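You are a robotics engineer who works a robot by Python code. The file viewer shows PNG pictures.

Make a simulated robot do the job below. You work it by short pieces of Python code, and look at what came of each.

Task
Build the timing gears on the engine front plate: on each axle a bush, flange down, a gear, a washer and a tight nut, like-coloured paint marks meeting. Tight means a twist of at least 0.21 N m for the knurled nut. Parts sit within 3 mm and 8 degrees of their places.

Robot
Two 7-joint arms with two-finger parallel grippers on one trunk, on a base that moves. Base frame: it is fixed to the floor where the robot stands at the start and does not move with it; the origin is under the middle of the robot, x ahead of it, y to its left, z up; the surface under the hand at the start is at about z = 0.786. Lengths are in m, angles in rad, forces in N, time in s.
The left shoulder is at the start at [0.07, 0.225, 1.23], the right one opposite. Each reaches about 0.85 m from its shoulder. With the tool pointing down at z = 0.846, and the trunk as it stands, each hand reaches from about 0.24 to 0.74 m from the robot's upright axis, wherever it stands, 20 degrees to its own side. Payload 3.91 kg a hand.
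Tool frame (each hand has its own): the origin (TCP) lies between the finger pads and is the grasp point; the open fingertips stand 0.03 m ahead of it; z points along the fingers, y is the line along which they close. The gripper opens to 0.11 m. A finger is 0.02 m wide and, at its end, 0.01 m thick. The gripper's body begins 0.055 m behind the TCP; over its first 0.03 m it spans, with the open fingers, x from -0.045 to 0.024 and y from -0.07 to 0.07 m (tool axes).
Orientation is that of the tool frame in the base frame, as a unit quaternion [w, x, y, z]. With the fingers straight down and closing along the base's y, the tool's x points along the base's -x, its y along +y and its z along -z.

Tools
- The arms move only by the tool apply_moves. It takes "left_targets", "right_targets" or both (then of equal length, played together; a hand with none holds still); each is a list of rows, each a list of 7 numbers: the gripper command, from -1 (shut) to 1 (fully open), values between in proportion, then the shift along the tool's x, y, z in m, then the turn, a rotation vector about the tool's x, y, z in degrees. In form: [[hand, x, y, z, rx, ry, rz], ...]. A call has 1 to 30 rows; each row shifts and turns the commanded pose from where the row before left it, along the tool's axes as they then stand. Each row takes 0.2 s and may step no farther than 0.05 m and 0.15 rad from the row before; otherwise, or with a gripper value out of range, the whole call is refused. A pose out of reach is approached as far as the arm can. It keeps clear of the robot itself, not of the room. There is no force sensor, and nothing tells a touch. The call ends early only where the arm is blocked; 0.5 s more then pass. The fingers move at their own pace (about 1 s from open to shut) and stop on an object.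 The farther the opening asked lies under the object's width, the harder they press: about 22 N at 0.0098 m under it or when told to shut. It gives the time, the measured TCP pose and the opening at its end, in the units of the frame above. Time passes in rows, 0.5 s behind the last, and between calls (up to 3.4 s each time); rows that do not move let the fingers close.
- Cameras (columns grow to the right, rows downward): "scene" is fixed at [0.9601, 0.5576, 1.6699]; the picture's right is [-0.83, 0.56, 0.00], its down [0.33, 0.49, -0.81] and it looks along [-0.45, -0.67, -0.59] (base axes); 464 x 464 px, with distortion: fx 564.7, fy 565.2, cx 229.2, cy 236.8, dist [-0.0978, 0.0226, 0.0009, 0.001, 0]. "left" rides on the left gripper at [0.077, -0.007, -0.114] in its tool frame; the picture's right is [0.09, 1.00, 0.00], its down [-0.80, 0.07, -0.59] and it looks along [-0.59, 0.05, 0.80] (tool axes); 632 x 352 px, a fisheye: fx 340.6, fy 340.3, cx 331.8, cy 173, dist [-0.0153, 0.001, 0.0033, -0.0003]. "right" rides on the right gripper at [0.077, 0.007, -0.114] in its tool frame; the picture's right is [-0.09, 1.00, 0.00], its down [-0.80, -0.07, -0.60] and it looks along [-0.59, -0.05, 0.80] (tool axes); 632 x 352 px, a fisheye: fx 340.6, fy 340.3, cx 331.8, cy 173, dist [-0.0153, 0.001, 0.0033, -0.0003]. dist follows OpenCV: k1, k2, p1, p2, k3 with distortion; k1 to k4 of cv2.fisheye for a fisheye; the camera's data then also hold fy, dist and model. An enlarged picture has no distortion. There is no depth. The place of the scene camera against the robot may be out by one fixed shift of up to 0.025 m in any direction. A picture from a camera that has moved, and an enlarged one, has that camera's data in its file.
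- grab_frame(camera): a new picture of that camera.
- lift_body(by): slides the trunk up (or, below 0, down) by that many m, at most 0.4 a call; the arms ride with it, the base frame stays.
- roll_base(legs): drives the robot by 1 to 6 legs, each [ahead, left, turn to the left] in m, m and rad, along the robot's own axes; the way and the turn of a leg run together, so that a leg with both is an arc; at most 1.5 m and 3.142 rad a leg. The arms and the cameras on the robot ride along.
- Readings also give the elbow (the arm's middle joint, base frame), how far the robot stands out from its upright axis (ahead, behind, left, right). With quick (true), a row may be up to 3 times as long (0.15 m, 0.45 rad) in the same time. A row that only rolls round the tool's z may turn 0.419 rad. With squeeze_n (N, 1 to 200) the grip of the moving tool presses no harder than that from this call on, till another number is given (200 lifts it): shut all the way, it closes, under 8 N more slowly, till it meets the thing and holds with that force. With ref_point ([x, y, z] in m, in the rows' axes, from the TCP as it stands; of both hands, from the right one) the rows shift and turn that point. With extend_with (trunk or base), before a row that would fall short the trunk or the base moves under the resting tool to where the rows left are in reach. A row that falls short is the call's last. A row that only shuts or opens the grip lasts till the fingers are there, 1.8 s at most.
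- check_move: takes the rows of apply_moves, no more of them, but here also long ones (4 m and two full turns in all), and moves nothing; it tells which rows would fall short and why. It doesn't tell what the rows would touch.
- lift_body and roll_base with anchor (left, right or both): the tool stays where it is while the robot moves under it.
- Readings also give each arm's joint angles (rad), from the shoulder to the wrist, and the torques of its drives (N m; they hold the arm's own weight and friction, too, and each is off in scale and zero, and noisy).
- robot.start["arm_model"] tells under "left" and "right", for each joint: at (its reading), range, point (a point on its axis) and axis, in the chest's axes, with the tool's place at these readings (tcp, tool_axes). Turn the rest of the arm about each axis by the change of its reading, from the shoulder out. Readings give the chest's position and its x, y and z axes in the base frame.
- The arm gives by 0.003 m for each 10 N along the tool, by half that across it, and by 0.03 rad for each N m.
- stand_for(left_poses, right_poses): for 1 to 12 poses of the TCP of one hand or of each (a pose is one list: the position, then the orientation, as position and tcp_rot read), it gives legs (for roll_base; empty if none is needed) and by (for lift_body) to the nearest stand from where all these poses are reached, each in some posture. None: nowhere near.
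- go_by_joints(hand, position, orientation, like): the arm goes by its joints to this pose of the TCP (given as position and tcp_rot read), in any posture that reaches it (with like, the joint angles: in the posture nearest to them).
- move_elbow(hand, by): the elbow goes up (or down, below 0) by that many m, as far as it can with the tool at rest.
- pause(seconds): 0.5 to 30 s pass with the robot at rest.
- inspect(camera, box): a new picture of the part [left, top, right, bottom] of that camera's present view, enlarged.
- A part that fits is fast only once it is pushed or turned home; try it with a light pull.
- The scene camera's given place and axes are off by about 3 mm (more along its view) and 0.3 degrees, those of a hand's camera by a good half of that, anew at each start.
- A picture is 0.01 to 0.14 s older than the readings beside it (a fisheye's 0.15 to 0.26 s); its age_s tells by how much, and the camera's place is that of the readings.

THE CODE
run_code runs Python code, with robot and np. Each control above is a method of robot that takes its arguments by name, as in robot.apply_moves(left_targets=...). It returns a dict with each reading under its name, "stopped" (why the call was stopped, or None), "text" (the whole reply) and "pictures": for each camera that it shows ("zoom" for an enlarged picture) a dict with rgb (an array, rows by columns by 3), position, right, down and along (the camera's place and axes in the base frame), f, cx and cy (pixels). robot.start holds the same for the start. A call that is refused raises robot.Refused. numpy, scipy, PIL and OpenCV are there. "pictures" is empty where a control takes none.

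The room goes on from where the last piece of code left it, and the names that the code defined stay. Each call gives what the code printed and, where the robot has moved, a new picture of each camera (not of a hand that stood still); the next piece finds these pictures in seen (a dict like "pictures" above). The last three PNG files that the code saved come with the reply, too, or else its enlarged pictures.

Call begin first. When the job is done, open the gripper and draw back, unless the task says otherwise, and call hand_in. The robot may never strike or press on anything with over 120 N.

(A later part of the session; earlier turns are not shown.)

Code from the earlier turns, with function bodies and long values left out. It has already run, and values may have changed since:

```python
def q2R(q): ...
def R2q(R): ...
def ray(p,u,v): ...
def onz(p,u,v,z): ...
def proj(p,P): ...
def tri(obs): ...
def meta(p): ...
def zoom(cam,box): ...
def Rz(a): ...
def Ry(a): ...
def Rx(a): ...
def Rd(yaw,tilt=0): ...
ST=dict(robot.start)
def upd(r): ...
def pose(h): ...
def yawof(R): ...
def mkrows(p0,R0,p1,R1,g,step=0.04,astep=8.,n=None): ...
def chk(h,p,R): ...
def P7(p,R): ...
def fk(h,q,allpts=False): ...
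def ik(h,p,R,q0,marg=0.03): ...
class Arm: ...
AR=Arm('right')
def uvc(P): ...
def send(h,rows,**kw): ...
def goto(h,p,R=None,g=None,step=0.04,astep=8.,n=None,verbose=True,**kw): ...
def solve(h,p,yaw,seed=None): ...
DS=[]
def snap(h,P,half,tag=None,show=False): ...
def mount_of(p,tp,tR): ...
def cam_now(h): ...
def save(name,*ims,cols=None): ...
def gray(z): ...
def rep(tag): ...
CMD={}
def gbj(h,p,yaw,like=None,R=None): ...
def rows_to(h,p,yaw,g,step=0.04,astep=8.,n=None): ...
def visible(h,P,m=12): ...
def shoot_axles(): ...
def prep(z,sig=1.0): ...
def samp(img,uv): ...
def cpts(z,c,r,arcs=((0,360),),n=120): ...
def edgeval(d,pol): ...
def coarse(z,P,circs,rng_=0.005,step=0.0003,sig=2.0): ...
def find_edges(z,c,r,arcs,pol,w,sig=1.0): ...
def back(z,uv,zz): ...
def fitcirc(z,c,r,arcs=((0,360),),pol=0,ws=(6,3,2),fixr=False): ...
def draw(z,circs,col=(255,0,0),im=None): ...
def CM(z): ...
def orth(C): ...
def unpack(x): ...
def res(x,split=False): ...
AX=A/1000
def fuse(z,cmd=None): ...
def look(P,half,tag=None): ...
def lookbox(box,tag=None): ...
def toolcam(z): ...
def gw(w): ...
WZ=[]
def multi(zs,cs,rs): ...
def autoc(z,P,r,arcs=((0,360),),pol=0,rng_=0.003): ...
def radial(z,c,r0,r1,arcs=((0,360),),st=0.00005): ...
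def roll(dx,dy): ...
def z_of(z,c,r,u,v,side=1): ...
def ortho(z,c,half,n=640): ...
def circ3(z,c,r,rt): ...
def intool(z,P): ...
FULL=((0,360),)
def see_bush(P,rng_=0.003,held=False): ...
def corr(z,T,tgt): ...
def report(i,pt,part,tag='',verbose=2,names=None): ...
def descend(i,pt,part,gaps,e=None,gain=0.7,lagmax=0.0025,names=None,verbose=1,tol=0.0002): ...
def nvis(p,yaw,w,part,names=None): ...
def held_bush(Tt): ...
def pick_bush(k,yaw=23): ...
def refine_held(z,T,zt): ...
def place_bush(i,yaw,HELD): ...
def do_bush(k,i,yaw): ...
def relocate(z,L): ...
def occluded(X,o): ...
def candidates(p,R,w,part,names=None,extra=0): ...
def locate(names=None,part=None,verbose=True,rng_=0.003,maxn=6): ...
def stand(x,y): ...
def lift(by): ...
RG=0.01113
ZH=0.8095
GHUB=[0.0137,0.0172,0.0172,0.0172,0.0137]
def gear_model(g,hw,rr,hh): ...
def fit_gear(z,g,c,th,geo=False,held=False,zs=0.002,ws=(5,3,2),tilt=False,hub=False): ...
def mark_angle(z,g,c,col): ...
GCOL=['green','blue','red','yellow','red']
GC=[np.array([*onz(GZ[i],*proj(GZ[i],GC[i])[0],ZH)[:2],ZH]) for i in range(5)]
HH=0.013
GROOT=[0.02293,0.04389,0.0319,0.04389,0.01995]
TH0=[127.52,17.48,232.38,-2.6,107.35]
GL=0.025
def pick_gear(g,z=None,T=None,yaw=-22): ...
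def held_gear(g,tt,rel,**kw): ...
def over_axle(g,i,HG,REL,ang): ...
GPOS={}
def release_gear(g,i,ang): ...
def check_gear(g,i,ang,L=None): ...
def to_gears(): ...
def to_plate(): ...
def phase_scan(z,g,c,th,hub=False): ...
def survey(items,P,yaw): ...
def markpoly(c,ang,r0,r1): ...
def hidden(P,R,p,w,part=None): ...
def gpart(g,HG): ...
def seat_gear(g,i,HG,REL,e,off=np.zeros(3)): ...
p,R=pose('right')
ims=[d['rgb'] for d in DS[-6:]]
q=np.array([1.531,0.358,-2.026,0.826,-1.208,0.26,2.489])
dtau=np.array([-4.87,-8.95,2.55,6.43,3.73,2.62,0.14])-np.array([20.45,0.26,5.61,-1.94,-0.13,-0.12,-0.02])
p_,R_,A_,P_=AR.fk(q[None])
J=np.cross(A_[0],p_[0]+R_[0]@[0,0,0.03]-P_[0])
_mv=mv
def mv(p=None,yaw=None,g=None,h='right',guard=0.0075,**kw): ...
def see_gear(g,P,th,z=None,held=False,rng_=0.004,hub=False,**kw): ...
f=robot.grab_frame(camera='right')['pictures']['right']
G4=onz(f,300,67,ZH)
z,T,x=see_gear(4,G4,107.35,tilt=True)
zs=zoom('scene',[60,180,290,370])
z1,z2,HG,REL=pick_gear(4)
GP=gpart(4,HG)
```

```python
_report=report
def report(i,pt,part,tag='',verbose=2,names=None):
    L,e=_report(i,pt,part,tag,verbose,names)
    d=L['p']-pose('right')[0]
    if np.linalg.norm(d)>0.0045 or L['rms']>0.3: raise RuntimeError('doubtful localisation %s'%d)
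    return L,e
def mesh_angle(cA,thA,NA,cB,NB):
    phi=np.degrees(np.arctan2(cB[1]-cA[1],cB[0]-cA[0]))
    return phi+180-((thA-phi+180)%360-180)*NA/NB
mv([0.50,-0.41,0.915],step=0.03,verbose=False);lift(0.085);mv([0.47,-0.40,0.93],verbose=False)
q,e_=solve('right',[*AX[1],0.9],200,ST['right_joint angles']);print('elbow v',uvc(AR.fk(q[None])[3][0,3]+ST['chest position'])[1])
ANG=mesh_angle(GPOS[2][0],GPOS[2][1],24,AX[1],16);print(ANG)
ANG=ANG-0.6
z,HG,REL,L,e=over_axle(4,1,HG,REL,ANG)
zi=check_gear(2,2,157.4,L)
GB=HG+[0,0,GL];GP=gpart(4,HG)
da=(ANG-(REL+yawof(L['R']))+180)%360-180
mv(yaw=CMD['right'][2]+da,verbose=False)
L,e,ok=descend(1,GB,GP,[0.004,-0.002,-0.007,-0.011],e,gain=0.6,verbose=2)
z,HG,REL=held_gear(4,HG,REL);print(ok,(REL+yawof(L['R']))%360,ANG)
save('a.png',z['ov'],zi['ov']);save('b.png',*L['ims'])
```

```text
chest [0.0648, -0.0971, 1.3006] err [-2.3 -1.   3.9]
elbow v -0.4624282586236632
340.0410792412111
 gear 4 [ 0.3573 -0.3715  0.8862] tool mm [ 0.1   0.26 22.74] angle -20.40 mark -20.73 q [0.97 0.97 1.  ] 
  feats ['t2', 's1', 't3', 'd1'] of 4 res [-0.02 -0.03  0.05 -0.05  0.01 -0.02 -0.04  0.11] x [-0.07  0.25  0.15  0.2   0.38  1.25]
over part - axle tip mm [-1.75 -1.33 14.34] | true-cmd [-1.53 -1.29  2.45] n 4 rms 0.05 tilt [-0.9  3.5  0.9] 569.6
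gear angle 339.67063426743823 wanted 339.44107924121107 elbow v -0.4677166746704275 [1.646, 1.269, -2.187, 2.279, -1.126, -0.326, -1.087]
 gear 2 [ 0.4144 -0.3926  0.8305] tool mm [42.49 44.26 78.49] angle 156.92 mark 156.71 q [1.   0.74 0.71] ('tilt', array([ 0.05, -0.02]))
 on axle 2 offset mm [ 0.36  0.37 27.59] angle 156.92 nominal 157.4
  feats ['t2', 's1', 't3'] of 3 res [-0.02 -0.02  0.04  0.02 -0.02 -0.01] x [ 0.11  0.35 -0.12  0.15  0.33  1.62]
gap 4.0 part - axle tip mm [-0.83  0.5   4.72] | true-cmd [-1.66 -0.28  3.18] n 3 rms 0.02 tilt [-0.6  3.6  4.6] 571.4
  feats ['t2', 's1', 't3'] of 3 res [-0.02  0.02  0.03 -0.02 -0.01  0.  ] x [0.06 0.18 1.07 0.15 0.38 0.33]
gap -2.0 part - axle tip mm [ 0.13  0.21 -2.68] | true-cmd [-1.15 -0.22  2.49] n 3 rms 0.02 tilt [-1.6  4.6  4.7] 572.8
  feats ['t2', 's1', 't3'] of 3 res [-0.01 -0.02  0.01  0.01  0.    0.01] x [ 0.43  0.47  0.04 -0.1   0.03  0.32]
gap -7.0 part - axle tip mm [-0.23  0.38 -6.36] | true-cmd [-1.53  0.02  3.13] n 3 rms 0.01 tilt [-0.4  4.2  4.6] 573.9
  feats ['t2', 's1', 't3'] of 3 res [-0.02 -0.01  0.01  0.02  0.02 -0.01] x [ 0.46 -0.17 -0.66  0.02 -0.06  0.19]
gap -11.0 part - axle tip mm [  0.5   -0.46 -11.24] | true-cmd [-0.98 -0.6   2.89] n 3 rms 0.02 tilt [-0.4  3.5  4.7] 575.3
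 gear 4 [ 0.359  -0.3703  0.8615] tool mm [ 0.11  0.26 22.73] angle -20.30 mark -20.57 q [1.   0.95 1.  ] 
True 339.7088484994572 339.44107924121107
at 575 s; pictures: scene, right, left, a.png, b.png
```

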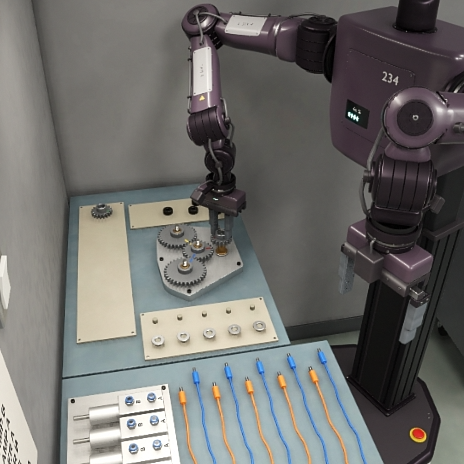

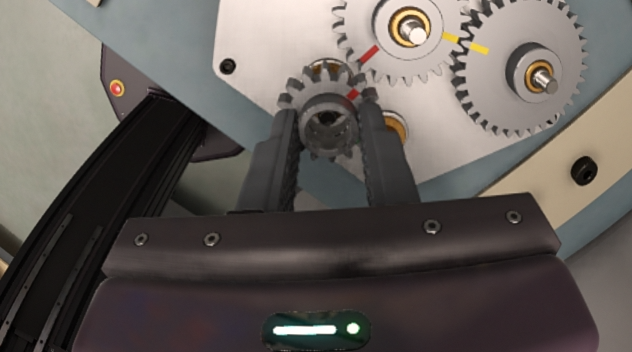

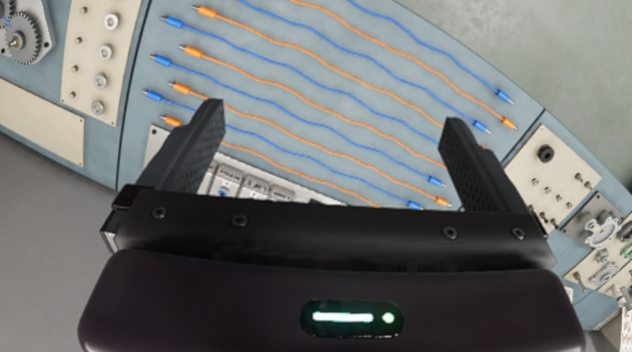

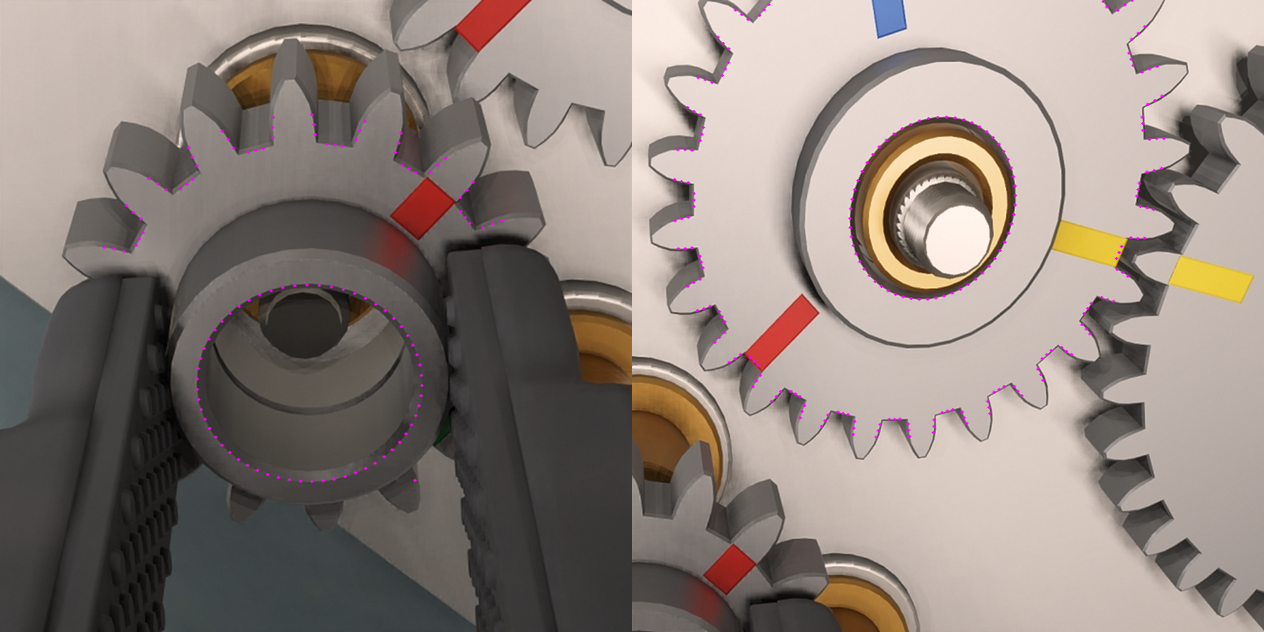

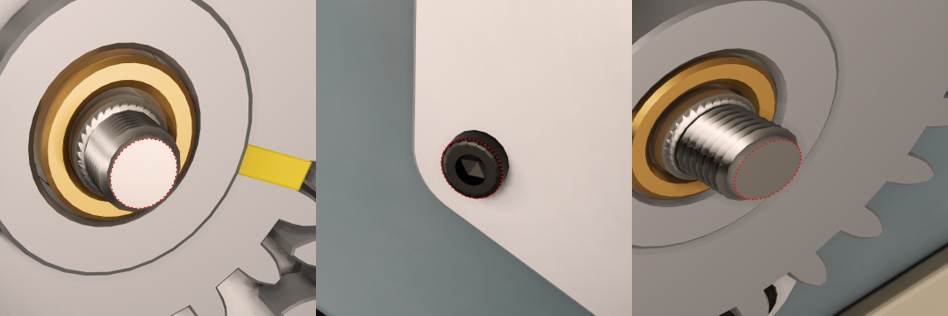

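```python
z,L,e,ok=seat_gear(4,1,HG,REL,e)
if ok: z2=release_gear(4,1,337.42);save('a.png',z['ov'],z2['ov'])
else: save('a.png',z['ov'])
```

```text
gap -14.5 part - axle tip mm [  0.05   0.05 -14.57] | true-cmd [-1.17 -0.34  2.81] n 3 rms 0.02 tilt [0.1 3.7 4.7] 576.9
gap -18.0 part - axle tip mm [ -0.09   0.26 -17.89] | true-cmd [-1.31 -0.14  2.92] n 3 rms 0.03 tilt [0.3 3.7 4.3] 577.9
gap -23.0 part - axle tip mm [  0.22  -0.51 -23.52] | true-cmd [-0.94 -0.84  2.4 ] n 4 rms 0.02 tilt [-1.1  5.   4.4] 579.3
gap -27.0 part - axle tip mm [ -0.31  -0.37 -26.73] | true-cmd [-1.49 -0.74  2.67] n 4 rms 0.04 tilt [-0.3  4.4  4.4] 580.4
 gear 4 [ 0.3587 -0.3697  0.8443] tool mm [ 0.11  0.25 22.73] angle -20.37 mark -20.51 q [0.92 0.95 1.  ] 
True angle 339.6883586190924
gap -30.0 part - axle tip mm [  0.64   0.01 -30.15] | true-cmd [-0.54 -0.39  2.52] n 3 rms 0.04 tilt [0.3 4.6 5.1] 581.4
gap -33.0 part - axle tip mm [  0.64   0.19 -32.65] | true-cmd [-0.41 -0.16  2.87] n 2 rms 0.04 tilt [-0.6  3.2  4.1] 582.4
gap -37.0 part - axle tip mm [ -0.1   -0.38 -36.87] | true-cmd [-0.99 -0.76  3.01] n 3 rms 0.04 tilt [-0.1  2.6  4.4] 583.6
gap -41.3 part - axle tip mm [  0.15  -0.17 -41.2 ] | true-cmd [-0.68 -0.55  3.1 ] n 4 rms 0.04 tilt [-0.1  3.9  4.3] 585.0
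 gear 4 [ 0.3589 -0.3699  0.8294] tool mm [ 0.08  0.24 22.83] angle -20.35 mark -20.35 q [0.85 0.92 1.  ] 
True angle 339.7195854317565 slip [-0.03 -0.01  0.1 ]
  feats ['t1', 't0', 't2', 's1', 's0', 't3'] of 6 res [-0.02  0.01 -0.02 -0.04 -0.    0.01  0.09 -0.03 -0.06  0.02  0.01  0.03] x [-0.07  0.22  0.24  0.47 -0.23  1.96]
 gear 4 [ 0.3591 -0.3697  0.8304] tool mm [ 1.41  0.67 72.76] angle 339.59 mark -20.21 q [1.   0.88 1.  ] ('tilt', array([-0.06,  0.09]))
 on axle 1 offset mm [ 0.19  0.32 27.48] angle 339.59 nominal 337.42
at 590 s; pictures: scene, right, a.png
```

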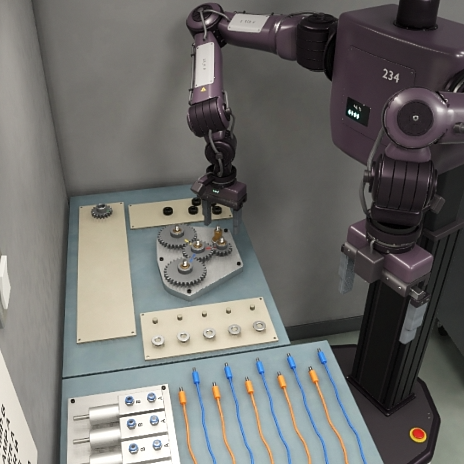

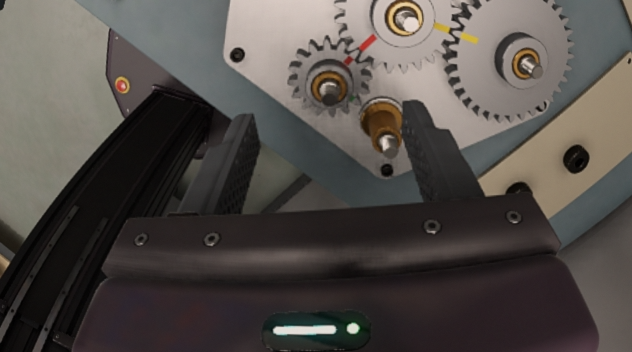

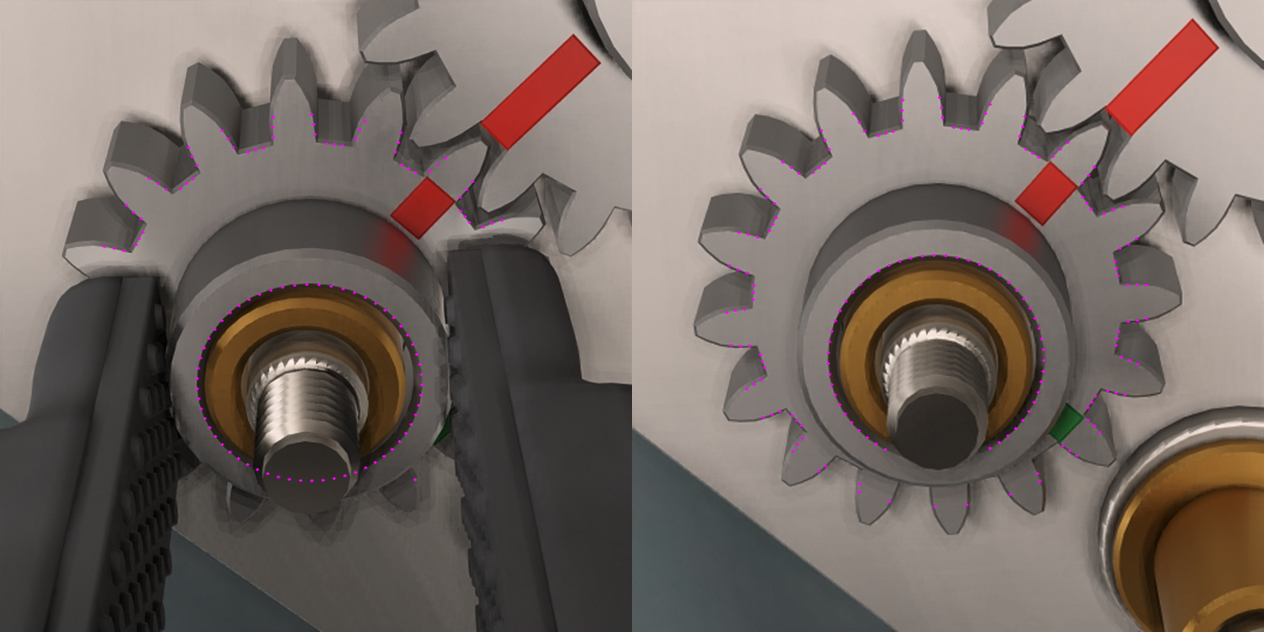

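```python
to_gears();mv(CMD['right'][0]+[0,0,0.01],verbose=False);lift(-0.015)
print(chk('right',[GC[0][0],GC[0][1],0.83],Rd(-25))['text'],chk('right',[GC[0][0],GC[0][1],0.915],Rd(-25))['text'])
q,e_=solve('right',[*GC[0][:2],0.9],-25,ST['right_joint angles']);print('elbow v',uvc(AR.fk(q[None])[3][0,3]+ST['chest position'])[1],q)
mv([0.56,-0.62,0.91],-25,verbose=False)
z1,z2,HG,REL=pick_gear(0,yaw=-25);print(HG,REL,uvc(ST['right_elbow']))
save('a.png',z1['ov'],z2['ov'])
GP=gpart(0,HG)
for zz in (0.905,0.88,0.858): print([c[1] for c in candidates(np.array([*AX[0],zz]),Rd(65.4-REL),0.028,GP)])
```

```text
right cmd [ 0.54  -0.42   0.975] yaw -22.0 err mm [-0.3  1.4  5.3] rot [ 0.16  0.2  -0.15] w 0.0698 t 598.6
chest [0.0642, -0.0979, 1.235] err [-2.1  0.4  6.2]
right cmd [ 0.54  -0.42   0.915] yaw -22.0 err mm [-3.3 -0.4  4.7] rot [ 0.13  0.09 -0.15] w 0.0698 t 600.7
chest [0.0646, -0.0969, 1.218] err [-3.4 -0.2  5.2]
every row is in reach every row is in reach
elbow v -0.4226263332650613 [ 1.5819  1.0793 -1.9085  0.6884 -1.3665  0.2552  1.6446]
right cmd [ 0.56 -0.62  0.91] yaw -25.0 err mm [-2.  -2.6  4.1] rot [ 0.16  0.2  -0.18] w 0.0698 t 603.4
right cmd [ 0.5311 -0.7226  0.89  ] yaw -25.0 err mm [-6.  -1.   4.3] rot [ 0.19  0.31 -0.18] w 0.0478 t 605.1
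right cmd [ 0.5311 -0.7226  0.86  ] yaw -25.0 err mm [-4.3 -0.4  2.9] rot [ 0.19  0.31 -0.18] w 0.0478 t 606.5
 gear 0 [ 0.532  -0.7228  0.8091] tool mm [-4.81  2.66 53.76] angle 127.48 mark 127.7 q [0.85 0.86 0.8 ] 
right cmd [ 0.5365 -0.7221  0.852 ] yaw -25.0 err mm [-4.1  0.1  4. ] rot [ 0.19  0.31 -0.18] w 0.0478 t 607.2
right cmd [ 0.5365 -0.7221  0.8304] yaw -25.0 err mm [-3.6  0.2  3.6] rot [ 0.19  0.31 -0.18] w 0.0478 t 608.7
 gear 0 [ 0.5319 -0.7228  0.8095] tool mm [ 1.12 -0.33 23.82] angle 127.45 mark 127.2 q [0.92 0.79 0.82] 
 gear 0 [ 0.5321 -0.7224  0.8096] tool mm [ 0.62  0.02 23.09] angle 127.33 mark 127.18 q [0.92 0.79 0.8 ] 
 gear 0 [ 0.5321 -0.7225  0.8094] tool mm [ 0.3   0.22 22.76] angle 127.34 mark 127.05 q [0.92 0.76 0.71] 
right cmd [ 0.5351 -0.7222  0.8287] yaw -25.0 err mm [-3.9 -0.9  3.3] rot [ 0.14  0.09 -0.18] w 0.0329 t 611.5
right cmd [ 0.5351 -0.7222  0.8287] yaw -25.0 err mm [-3.3 -0.6  3.7] rot [ 0.16  0.2  -0.18] w 0.0287 t 612.8
 gear 0 [ 0.532  -0.7229  0.8097] tool mm [ 0.55  0.25 23.03] angle 127.34 mark 126.99 q [0.82 0.84 0.78] 
right cmd [ 0.5351 -0.7222  0.915 ] yaw -25.0 err mm [-2.1 -0.6  6.3] rot [ 0.16  0.2  -0.18] w 0.0287 t 615.7
 gear 0 [ 0.5316 -0.723   0.8979] tool mm [ 0.5   0.23 23.15] angle 127.31 mark 127.02 q [0.85 0.89 0.83] 
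[0.0005 0.0002 0.0232] 152.4599805507863 [ 0.4791 -0.4321  1.2392]
['t1', 't2', 't3', 's3']
['t0', 't1', 't2', 's3']
['t0', 't1', 't2', 's3']
at 616 s; pictures: scene, right, left, a.png
```

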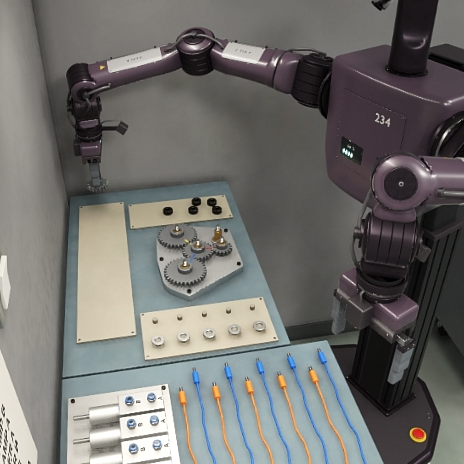

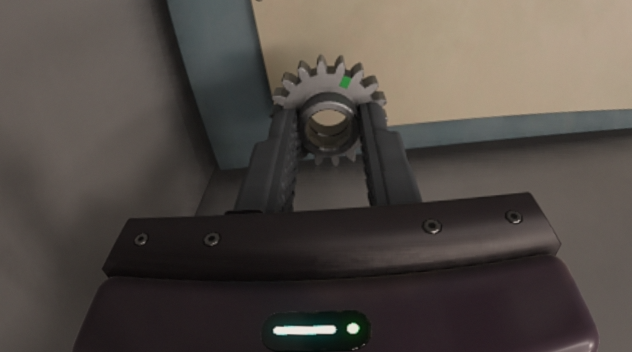

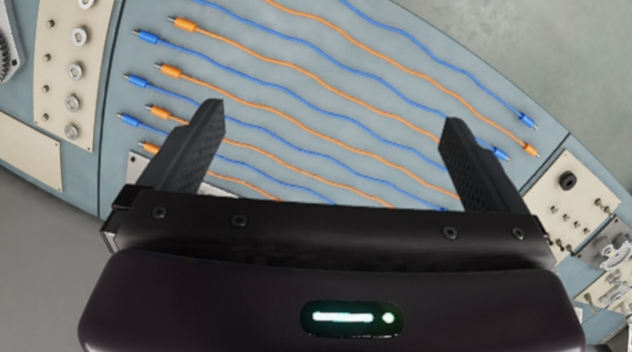

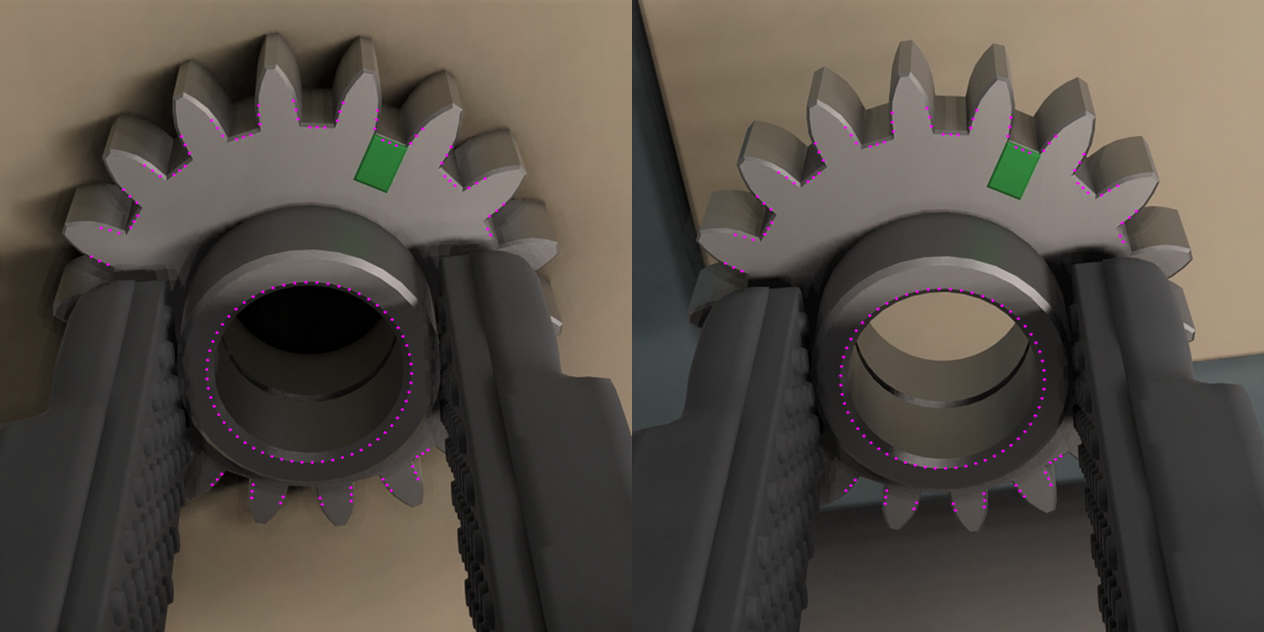

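```python
mv([0.52,-0.46,0.915],step=0.03,verbose=False,guard=0.01);lift(0.083)
stand(0.025,-0.038)
gbj('right',[0.45,-0.40,0.95],-25)
ANG=mesh_angle(GPOS[1][0],GPOS[1][1]-90,16,AX[0],18);print(ANG)
z,HG,REL,L,e=over_axle(0,0,HG,REL,ANG)
try: zi=check_gear(4,1,339.5,L)
except RuntimeError as ex: print(ex);zi=z
GB=HG+[0,0,GL];GP=gpart(0,HG)
ANG=mesh_angle(GPOS[1][0],GPOS[1][1]-90,16,AX[0],18);print(ANG)
da=(ANG-(REL+yawof(L['R']))+180)%360-180
mv(yaw=CMD['right'][2]+da,verbose=False)
L,e,ok=descend(0,GB,GP,[0.004,-0.002,-0.007,-0.011],e,gain=0.6,verbose=2)
z,HG,REL=held_gear(0,HG,REL);print(ok,(REL+yawof(L['R']))%360,ANG)
save('a.png',z['ov'],zi['ov']);save('b.png',*L['ims'])
```

```text
chest [0.0638, -0.0986, 1.2982] err [ 0.2 -0.2  3.1]
base [ 0.0261 -0.0399 -0.001 ] err [-2.2  3.6  4.7]
65.34424241618191
 gear 0 [ 0.3387 -0.4154  0.8838] tool mm [ 0.48  0.23 23.1 ] angle 65.23 mark 65.58 q [0.65 0.82 0.86] 
  feats ['t1', 't2', 't3', 's3'] of 4 res [ 0.02  0.02 -0.   -0.02 -0.02 -0.02  0.01  0.02] x [ 0.23  0.03 -0.18 -0.05  0.05  0.41]
over part - axle tip mm [-0.45  1.47 11.52] | true-cmd [-0.45  1.48 -0.53] n 4 rms 0.02 tilt [ 0.4 -0.  -2.4] 633.0
gear angle 65.25510685232679 wanted 65.34424241618191 elbow v -0.4751472883519302 [1.58, 1.548, -2.072, 2.098, -1.134, -0.241, -2.691]
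 gear 4 [ 0.3595 -0.3697  0.8306] tool mm [45.1  22.9  76.13] angle 339.57 mark -20.29 q [1.   0.74 0.75] ('tilt', array([-0.05, -0.05]))
 on axle 1 offset mm [ 0.56  0.32 27.7 ] angle 339.57 nominal 339.5
64.62850655902946
  feats ['t1', 't2', 't3', 's3'] of 4 res [ 0.01  0.01 -0.   -0.04 -0.05 -0.01  0.03  0.03] x [-0.05  1.   -0.21 -0.18  0.35  0.23]
gap 4.0 part - axle tip mm [-0.05 -0.65  3.24] | true-cmd [-0.27  0.18 -1.29] n 4 rms 0.03 tilt [ 1.6  1.1 -0.7] 634.7
  feats ['t1', 't2', 's3'] of 3 res [-0.01  0.02  0.03 -0.04 -0.03  0.02] x [-0.58 -0.05  0.13 -0.27 -0.43  0.08]
gap -2.0 part - axle tip mm [ 0.09 -0.87 -1.36] | true-cmd [-0.08 -0.39 -0.65] n 3 rms 0.03 tilt [ 0.8  2.1 -0.4] 636.0
  feats ['t1', 't2', 's3'] of 3 res [-0.02  0.02  0.01 -0.03  0.01  0.01] x [-0.3   0.08 -0.49  0.08  0.33 -0.12]
gap -7.0 part - axle tip mm [-0.5  -0.3  -7.28] | true-cmd [-0.68 -0.34 -0.93] n 3 rms 0.02 tilt [ 0.8  1.8 -0.4] 637.5
  feats ['t1', 't2', 's3'] of 3 res [-0.01  0.02 -0.   -0.02  0.01  0.01] x [ 0.62 -0.4  -0.17 -0.05  0.07 -0.08]
gap -11.0 part - axle tip mm [ -0.11  -0.06 -11.15] | true-cmd [-0.61 -0.28 -1.08] n 3 rms 0.01 tilt [ 0.8  1.4 -0.4] 638.6
 gear 0 [ 0.3387 -0.4165  0.861 ] tool mm [ 0.5   0.21 23.16] angle 64.82 mark 65.2 q [0.82 0.77 0.83] 
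True 64.81782185893229 64.62850655902946
at 639 s; pictures: scene, right, left, a.png, b.png
```

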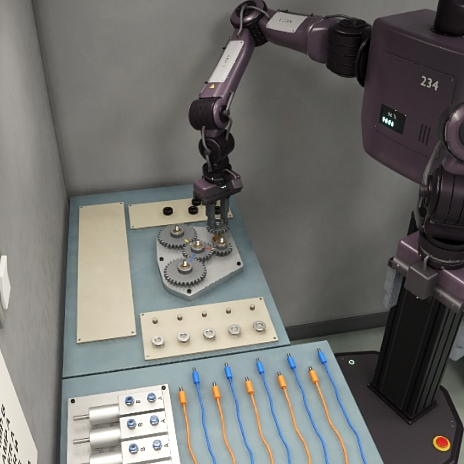

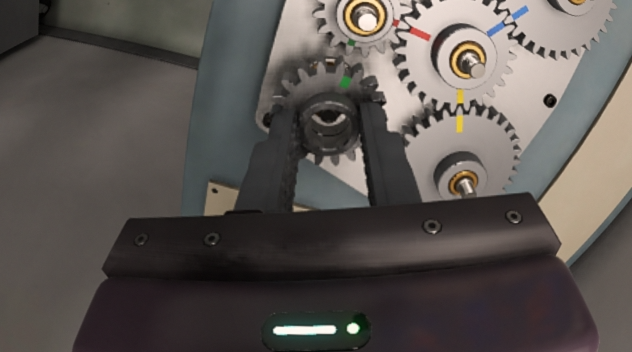

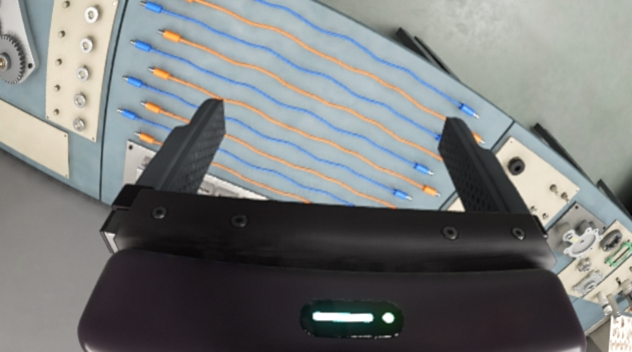

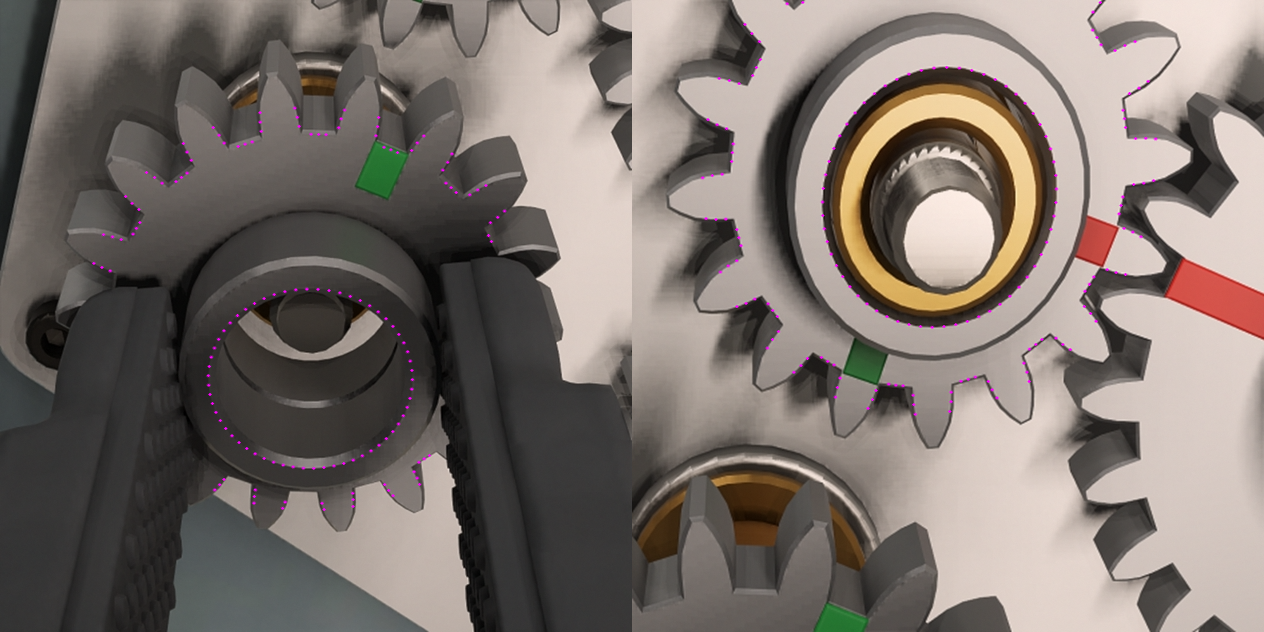

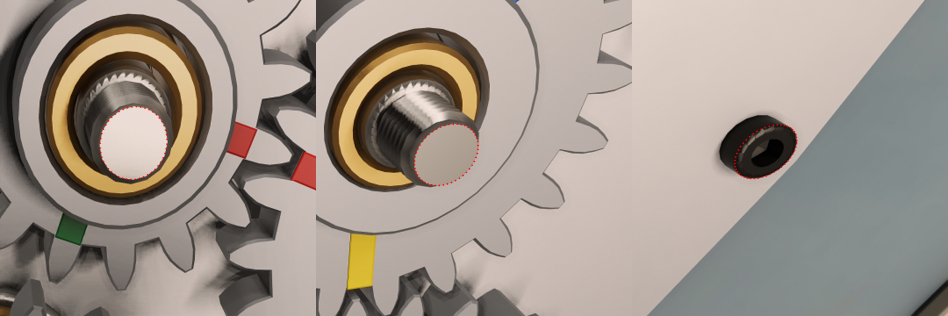

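```python
z,L,e,ok=seat_gear(0,0,HG,REL,e)
if ok:
    z2=release_gear(0,0,67.4)
    mv([0.36,-0.40,0.95],g=1,verbose=False);mv([0.37,-0.40,0.97],0,settle=0.5)
    zo=look([0.41,-0.405,0.82],0.125)
    save('a.png',z['ov'],z2['ov'],zo)
else: save('a.png',z['ov'])
```

```text
gap -14.5 part - axle tip mm [ -0.37   0.45 -14.9 ] | true-cmd [-0.88  0.19 -1.42] n 3 rms 0.02 tilt [ 1.3  1.  -0.5] 639.5
gap -18.0 part - axle tip mm [  0.24  -0.27 -17.39] | true-cmd [-0.45 -0.29 -0.81] n 4 rms 0.02 tilt [1.  1.1 0. ] 640.7
gap -23.0 part - axle tip mm [  0.35   0.01 -23.6 ] | true-cmd [-0.34 -0.05 -1.41] n 4 rms 0.02 tilt [ 1.8  1.2 -0.5] 641.8
gap -27.0 part - axle tip mm [  0.72   0.09 -26.86] | true-cmd [ 0.02  0.06 -1.27] n 3 rms 0.02 tilt [ 1.1  1.  -0.3] 642.8
 gear 0 [ 0.3403 -0.4172  0.8454] tool mm [ 0.58  0.26 22.97] angle 64.88 mark 65.19 q [0.8  0.85 0.83] 
True angle 64.85612874488697
gap -30.0 part - axle tip mm [ -0.15   0.36 -30.01] | true-cmd [-0.62  0.3  -1.27] n 3 rms 0.02 tilt [ 1.8  1.3 -0.4] 643.9
gap -33.0 part - axle tip mm [ -0.3    0.03 -33.18] | true-cmd [-0.76 -0.01 -1.45] n 3 rms 0.02 tilt [ 1.3  1.5 -0.1] 645.0
gap -37.0 part - axle tip mm [  0.16   0.17 -36.42] | true-cmd [-0.33  0.17 -0.87] n 4 rms 0.02 tilt [0.4 0.9 0.2] 646.1
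gap -41.3 part - axle tip mm [  0.02  -0.46 -41.24] | true-cmd [-0.45 -0.52 -0.81] n 4 rms 0.02 tilt [ 1.7  1.3 -0.6] 647.4
 gear 0 [ 0.3399 -0.4176  0.8313] tool mm [ 0.56  0.25 23.02] angle 64.88 mark 65.08 q [0.85 0.89 0.83] 
True angle 64.8425454003485 slip [ 0.06  0.04 -0.14]
  feats ['t1', 't2', 's0', 's3'] of 5 res [ 0.02 -0.04  0.03 -0.06 -0.04  0.06 -0.    0.04] x [-0.15  0.05 -0.04 -0.87 -0.27  0.72]
 gear 0 [ 0.3395 -0.4173  0.8305] tool mm [ 0.07 -1.09 71.5 ] angle 64.75 mark 64.68 q [0.98 0.81 0.8 ] ('tilt', array([-0.22, -0.01]))
 on axle 0 offset mm [ 0.07 -0.41 27.59] angle 64.75 nominal 67.4
right cmd [ 0.37 -0.4   0.97] yaw 0.0 err mm [ 0.6  0.5 -1.1] rot [0.   0.23 0.11] w 0.1098 t 662.8
at 663 s; pictures: scene, right, a.png
```

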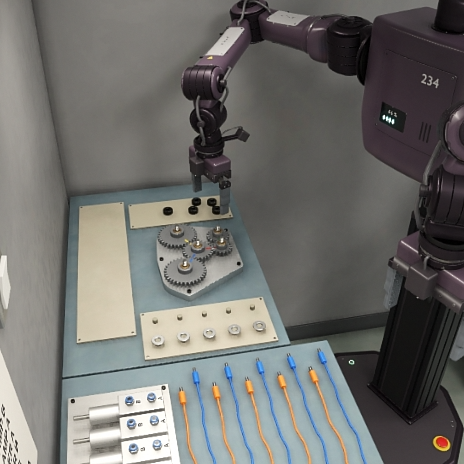

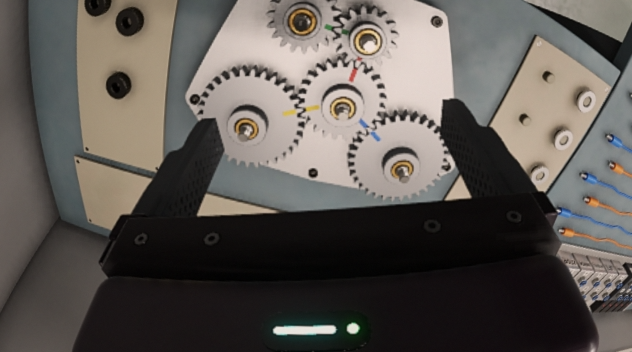

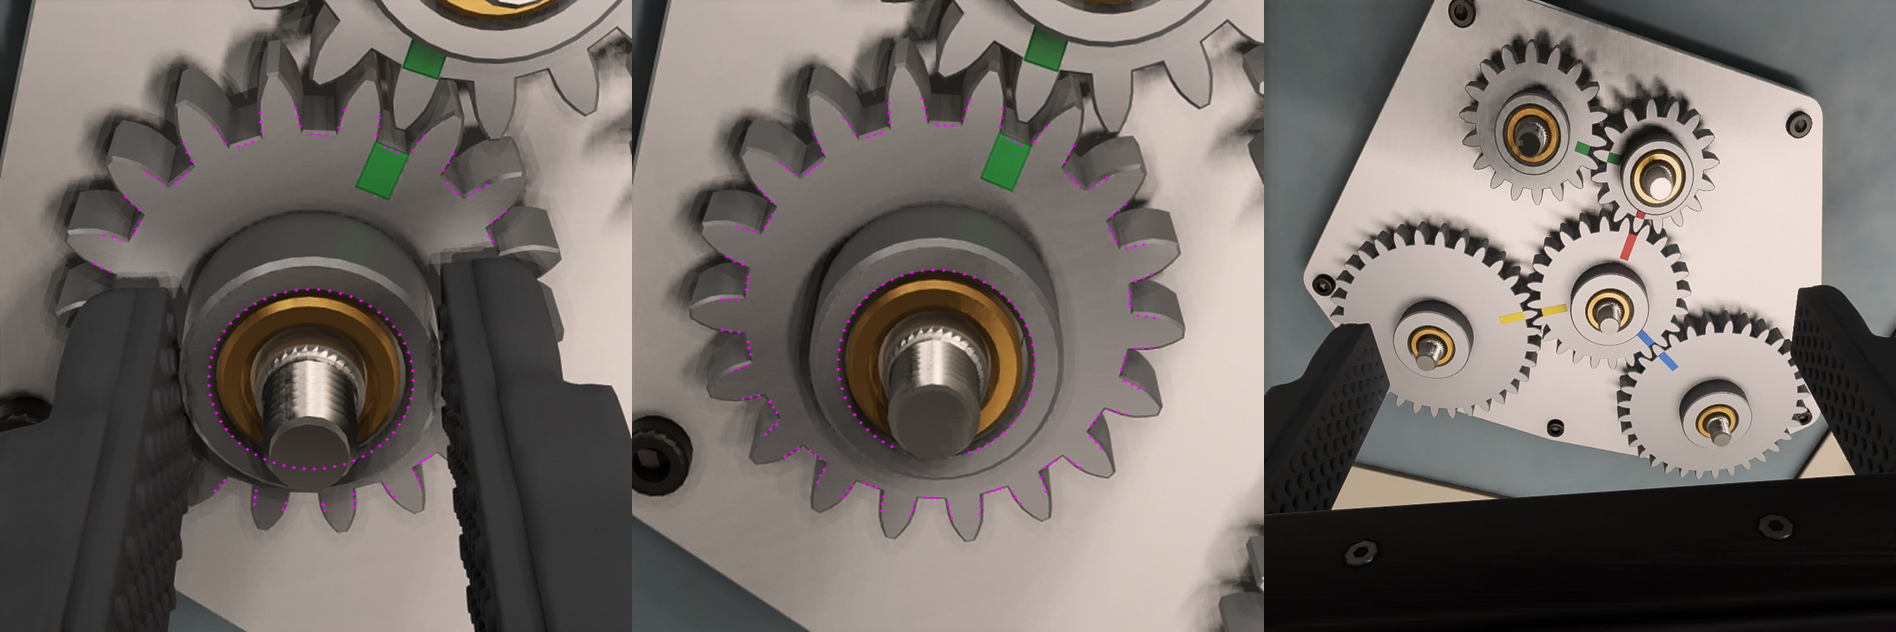

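```python
px=[(293,334),(307,333),(330,325),(313,312)];o3=[];o4=[]
for z,p in zip(WZ,px):
    c,_=coarse(z,onz(z,*p,0.797),[(0,0.01325,FULL,0),(0,0.00715,FULL,0)],0.001,0.00007,1.0)
    o3.append(fitcirc(z,c,0.01325,ws=(3,2)));o4.append(fitcirc(z,c,0.00715,ws=(3,2)))
print([round(a[3],2) for a in o3+o4])
print('outer',multi(WZ,[a[0] for a in o3],[a[1] for a in o3]));print('inner',multi(WZ,[a[0] for a in o4],[a[1] for a in o4]))
z=WZ[2];c=o3[2][0];print('bottom edge',c[2]-z_of(z,c,0.01385,330,788-632),'hole bottom',c[2]-z_of(z,c,0.0063,330,1019-632,-1), radial(z,c-[0,0,0.0008],0.005,0.015,((80,100),(-100,-80))))
W=np.array([[0.5316,-0.1549,0.797]])+np.outer(np.arange(-2,3),[0.0502,-0.0213,0])
mv([0.47,-0.25,0.93],23,g=gw(0.046),verbose=False)
mv([W[2,0],W[2,1],0.88],verbose=False);mv([W[2,0],W[2,1],0.85],step=0.015,settle=0.5)
z=look(W[2],0.024);zs=zoom('scene',[190,315,230,355]);save('a.png',z,zs)
```

```text
[0.97, 0.94, 1.0, 1.0, 0.98, 0.97, 1.0, 1.0]
outer (array([ 0.5318, -0.1548,  0.798 ]), array([0.75, 0.42, 0.49, 0.57]), array([13.21, 13.16, 13.2 , 13.15]))
inner (array([ 0.5318, -0.1548,  0.798 ]), array([0.76, 0.41, 0.49, 0.57]), array([7.13, 7.12, 7.13, 7.11]))
bottom edge 0.003600000000006154 hole bottom 0.0013000000000064071 [(np.float64(5.05), np.float32(4.6)), (np.float64(5.5), np.float32(3.3)), (np.float64(6.35), np.float32(4.5)), (np.float64(7.2), np.float32(6.4)), (np.float64(13.3), np.float32(5.6)), (np.float64(13.95), np.float32(2.2))]
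right cmd [ 0.5316 -0.1549  0.85  ] yaw 23.0 err mm [-0.3  2.   1.7] rot [0.   0.   0.07] w 0.0457 t 668.2
at 668 s; pictures: scene, right, a.png
```

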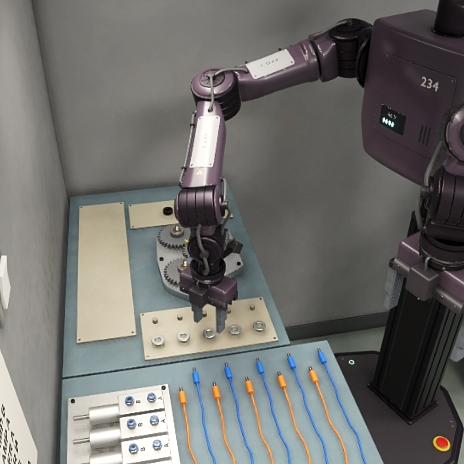

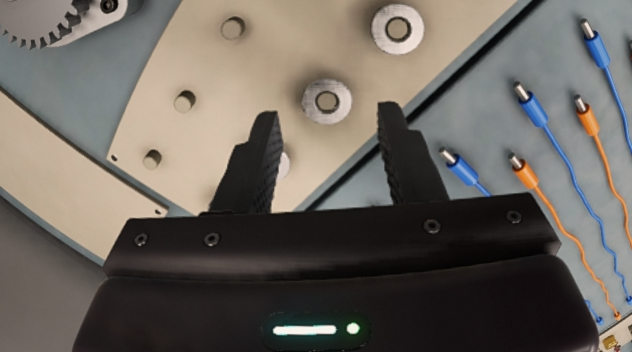

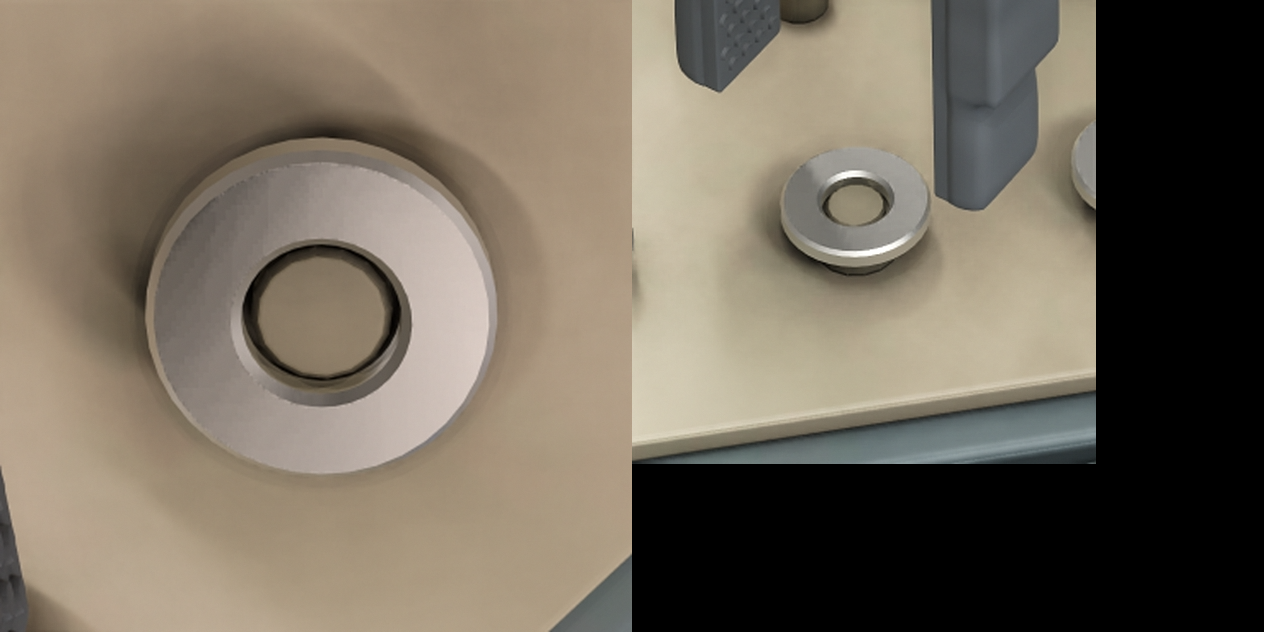

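```python
RW=0.01324;RWI=0.00715;TW=0.004;WZT=0.0259
def see_ring(P,ro,ri,held=False,rng_=0.004,half=0.022,name='ring',oa=None,ia=FULL,need=0.6):
    P=np.array(P,float);z=look(P,half)
    if oa is None: oa=((-55,55),(125,235)) if held else FULL
    cs=[(0,ro,oa,0),(0,ri,ia,0)]
    c,_=coarse(z,P,cs,rng_,0.00016,1.5);c,_=coarse(z,c,cs,0.0003,0.00004,1.0)
    a=fitcirc(z,c,ro,oa,ws=(3,2));b=fitcirc(z,c,ri,ia,ws=(3,2))
    z['ov']=draw(z,[a[:2],b[:2]]);z['a']=a;z['b']=b
    if held: T=b[0]
    else:
        s=(2*ro/a[1]+ri/b[1])/3;T=z['position']+((a[0]+b[0])/2-z['position'])*s
    print(' ',name,T,'tool mm',(intool(z,T)*1000).round(2),'r %.2f %.2f'%(a[1]*1e3,b[1]*1e3),'q %.2f %.2f'%(a[3],b[3]),'dc',((a[0]-b[0])[:2]*1000).round(2))
    if b[3]<need or (a[3]<need and not held) or abs(b[1]/ri-1)>0.025: save('bad.png',z['ov']);raise RuntimeError('bad ring fit')
    return z,T
def see_w(P,held=False,rng_=0.004): return see_ring(P,RW,RWI,held,rng_,name='washer')
def pick_ring(P,see,zt,dia,yaw,wo,hover=0.05,tolx=0.0008):
    mv([P[0],P[1],max(0.90,CMD['right'][0][2])],yaw,g=gw(wo),verbose=False)
    mv([P[0],P[1],P[2]+hover+0.012],step=0.03,verbose=False);mv([P[0],P[1],P[2]+hover],step=0.012,settle=0.5,verbose=False)
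    z,T=see(P);assert np.linalg.norm(T-P)<0.006
    p=corr(z,T,[0,0,zt+0.002]);mv([p[0],p[1],CMD['right'][0][2]-0.006],verbose=False);mv(p,step=0.01,settle=0.5,verbose=False)
    for it in range(6):
        z,T=see(T);t=intool(z,T)
        if abs(t[0])<tolx and abs(t[1]-0.0003)<0.0005 and abs(t[2]-zt)<0.0007: break
        if it==5: break
        p=corr(z,T,[0,0.0003,zt]);mv(CMD['right'][0]+0.6*(p-CMD['right'][0]),settle=0.5,verbose=False)
    assert np.abs(t-[0,0,zt]).max()<0.0018
    mv(g=gw(dia+0.005),verbose=False);mv(g=-1,settle=0.5)
    assert dia-0.004<ST['right_gripper_width']<dia+0.002
    z1,T1=see(T,held=True,rng_=0.002);H=refine_held(z1,T1,t[2])
    mv(CMD['right'][0]+[0,0,0.016],step=0.008,verbose=False);mv([*CMD['right'][0][:2],0.905],settle=0.5,verbose=False)
    p,R=pose('right');z2,T2=see(p+R@H,held=True,rng_=0.003);H2=refine_held(z2,T2,t[2])
    print('held',(H*1000).round(2),(H2*1000).round(2))
    assert np.linalg.norm(H2-H)<0.0008
    return z1,z2,H2
z1,z2,HW=pick_ring(W[2],see_w,WZT,0.0277,23,0.044)
zs=zoom('scene',[185,255,235,305]);save('a.png',z1['ov'],z2['ov'],zs)
```

```text
washer [ 0.5326 -0.1548  0.7968] tool mm [-0.31 -0.18 50.9 ] r 13.22 7.15 q 1.00 0.99 dc [-0.    0.01]
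  washer [ 0.5327 -0.1548  0.7962] tool mm [-0.67  0.78 27.69] r 13.19 7.13 q 0.98 0.97 dc [0.   0.01]
  washer [ 0.532  -0.1546  0.7963] tool mm [ 0.3  -0.33 26.84] r 13.24 7.16 q 0.99 0.99 dc [-0.    0.01]
  washer [ 0.5322 -0.1547  0.7968] tool mm [ 0.27  0.7  25.8 ] r 13.28 7.18 q 1.00 1.00 dc [0.01 0.02]
right cmd [ 0.5322 -0.1549  0.8224] yaw 23.0 err mm [0.5 0.8 0.1] rot [-0.02  0.11  0.07] w 0.0262 t 677.3
  washer [ 0.532  -0.1546  0.7968] tool mm [ 0.76  0.29 25.39] r 13.27 7.18 q 0.97 0.99 dc [0.01 0.  ]
  washer [ 0.5333 -0.1559  0.879 ] tool mm [ 0.3   0.24 26.22] r 13.36 7.22 q 0.97 0.99 dc [ 0.01 -0.  ]
held [ 0.54  0.27 25.8 ] [ 0.53  0.26 25.8 ]
at 679 s; pictures: scene, right, a.png
```

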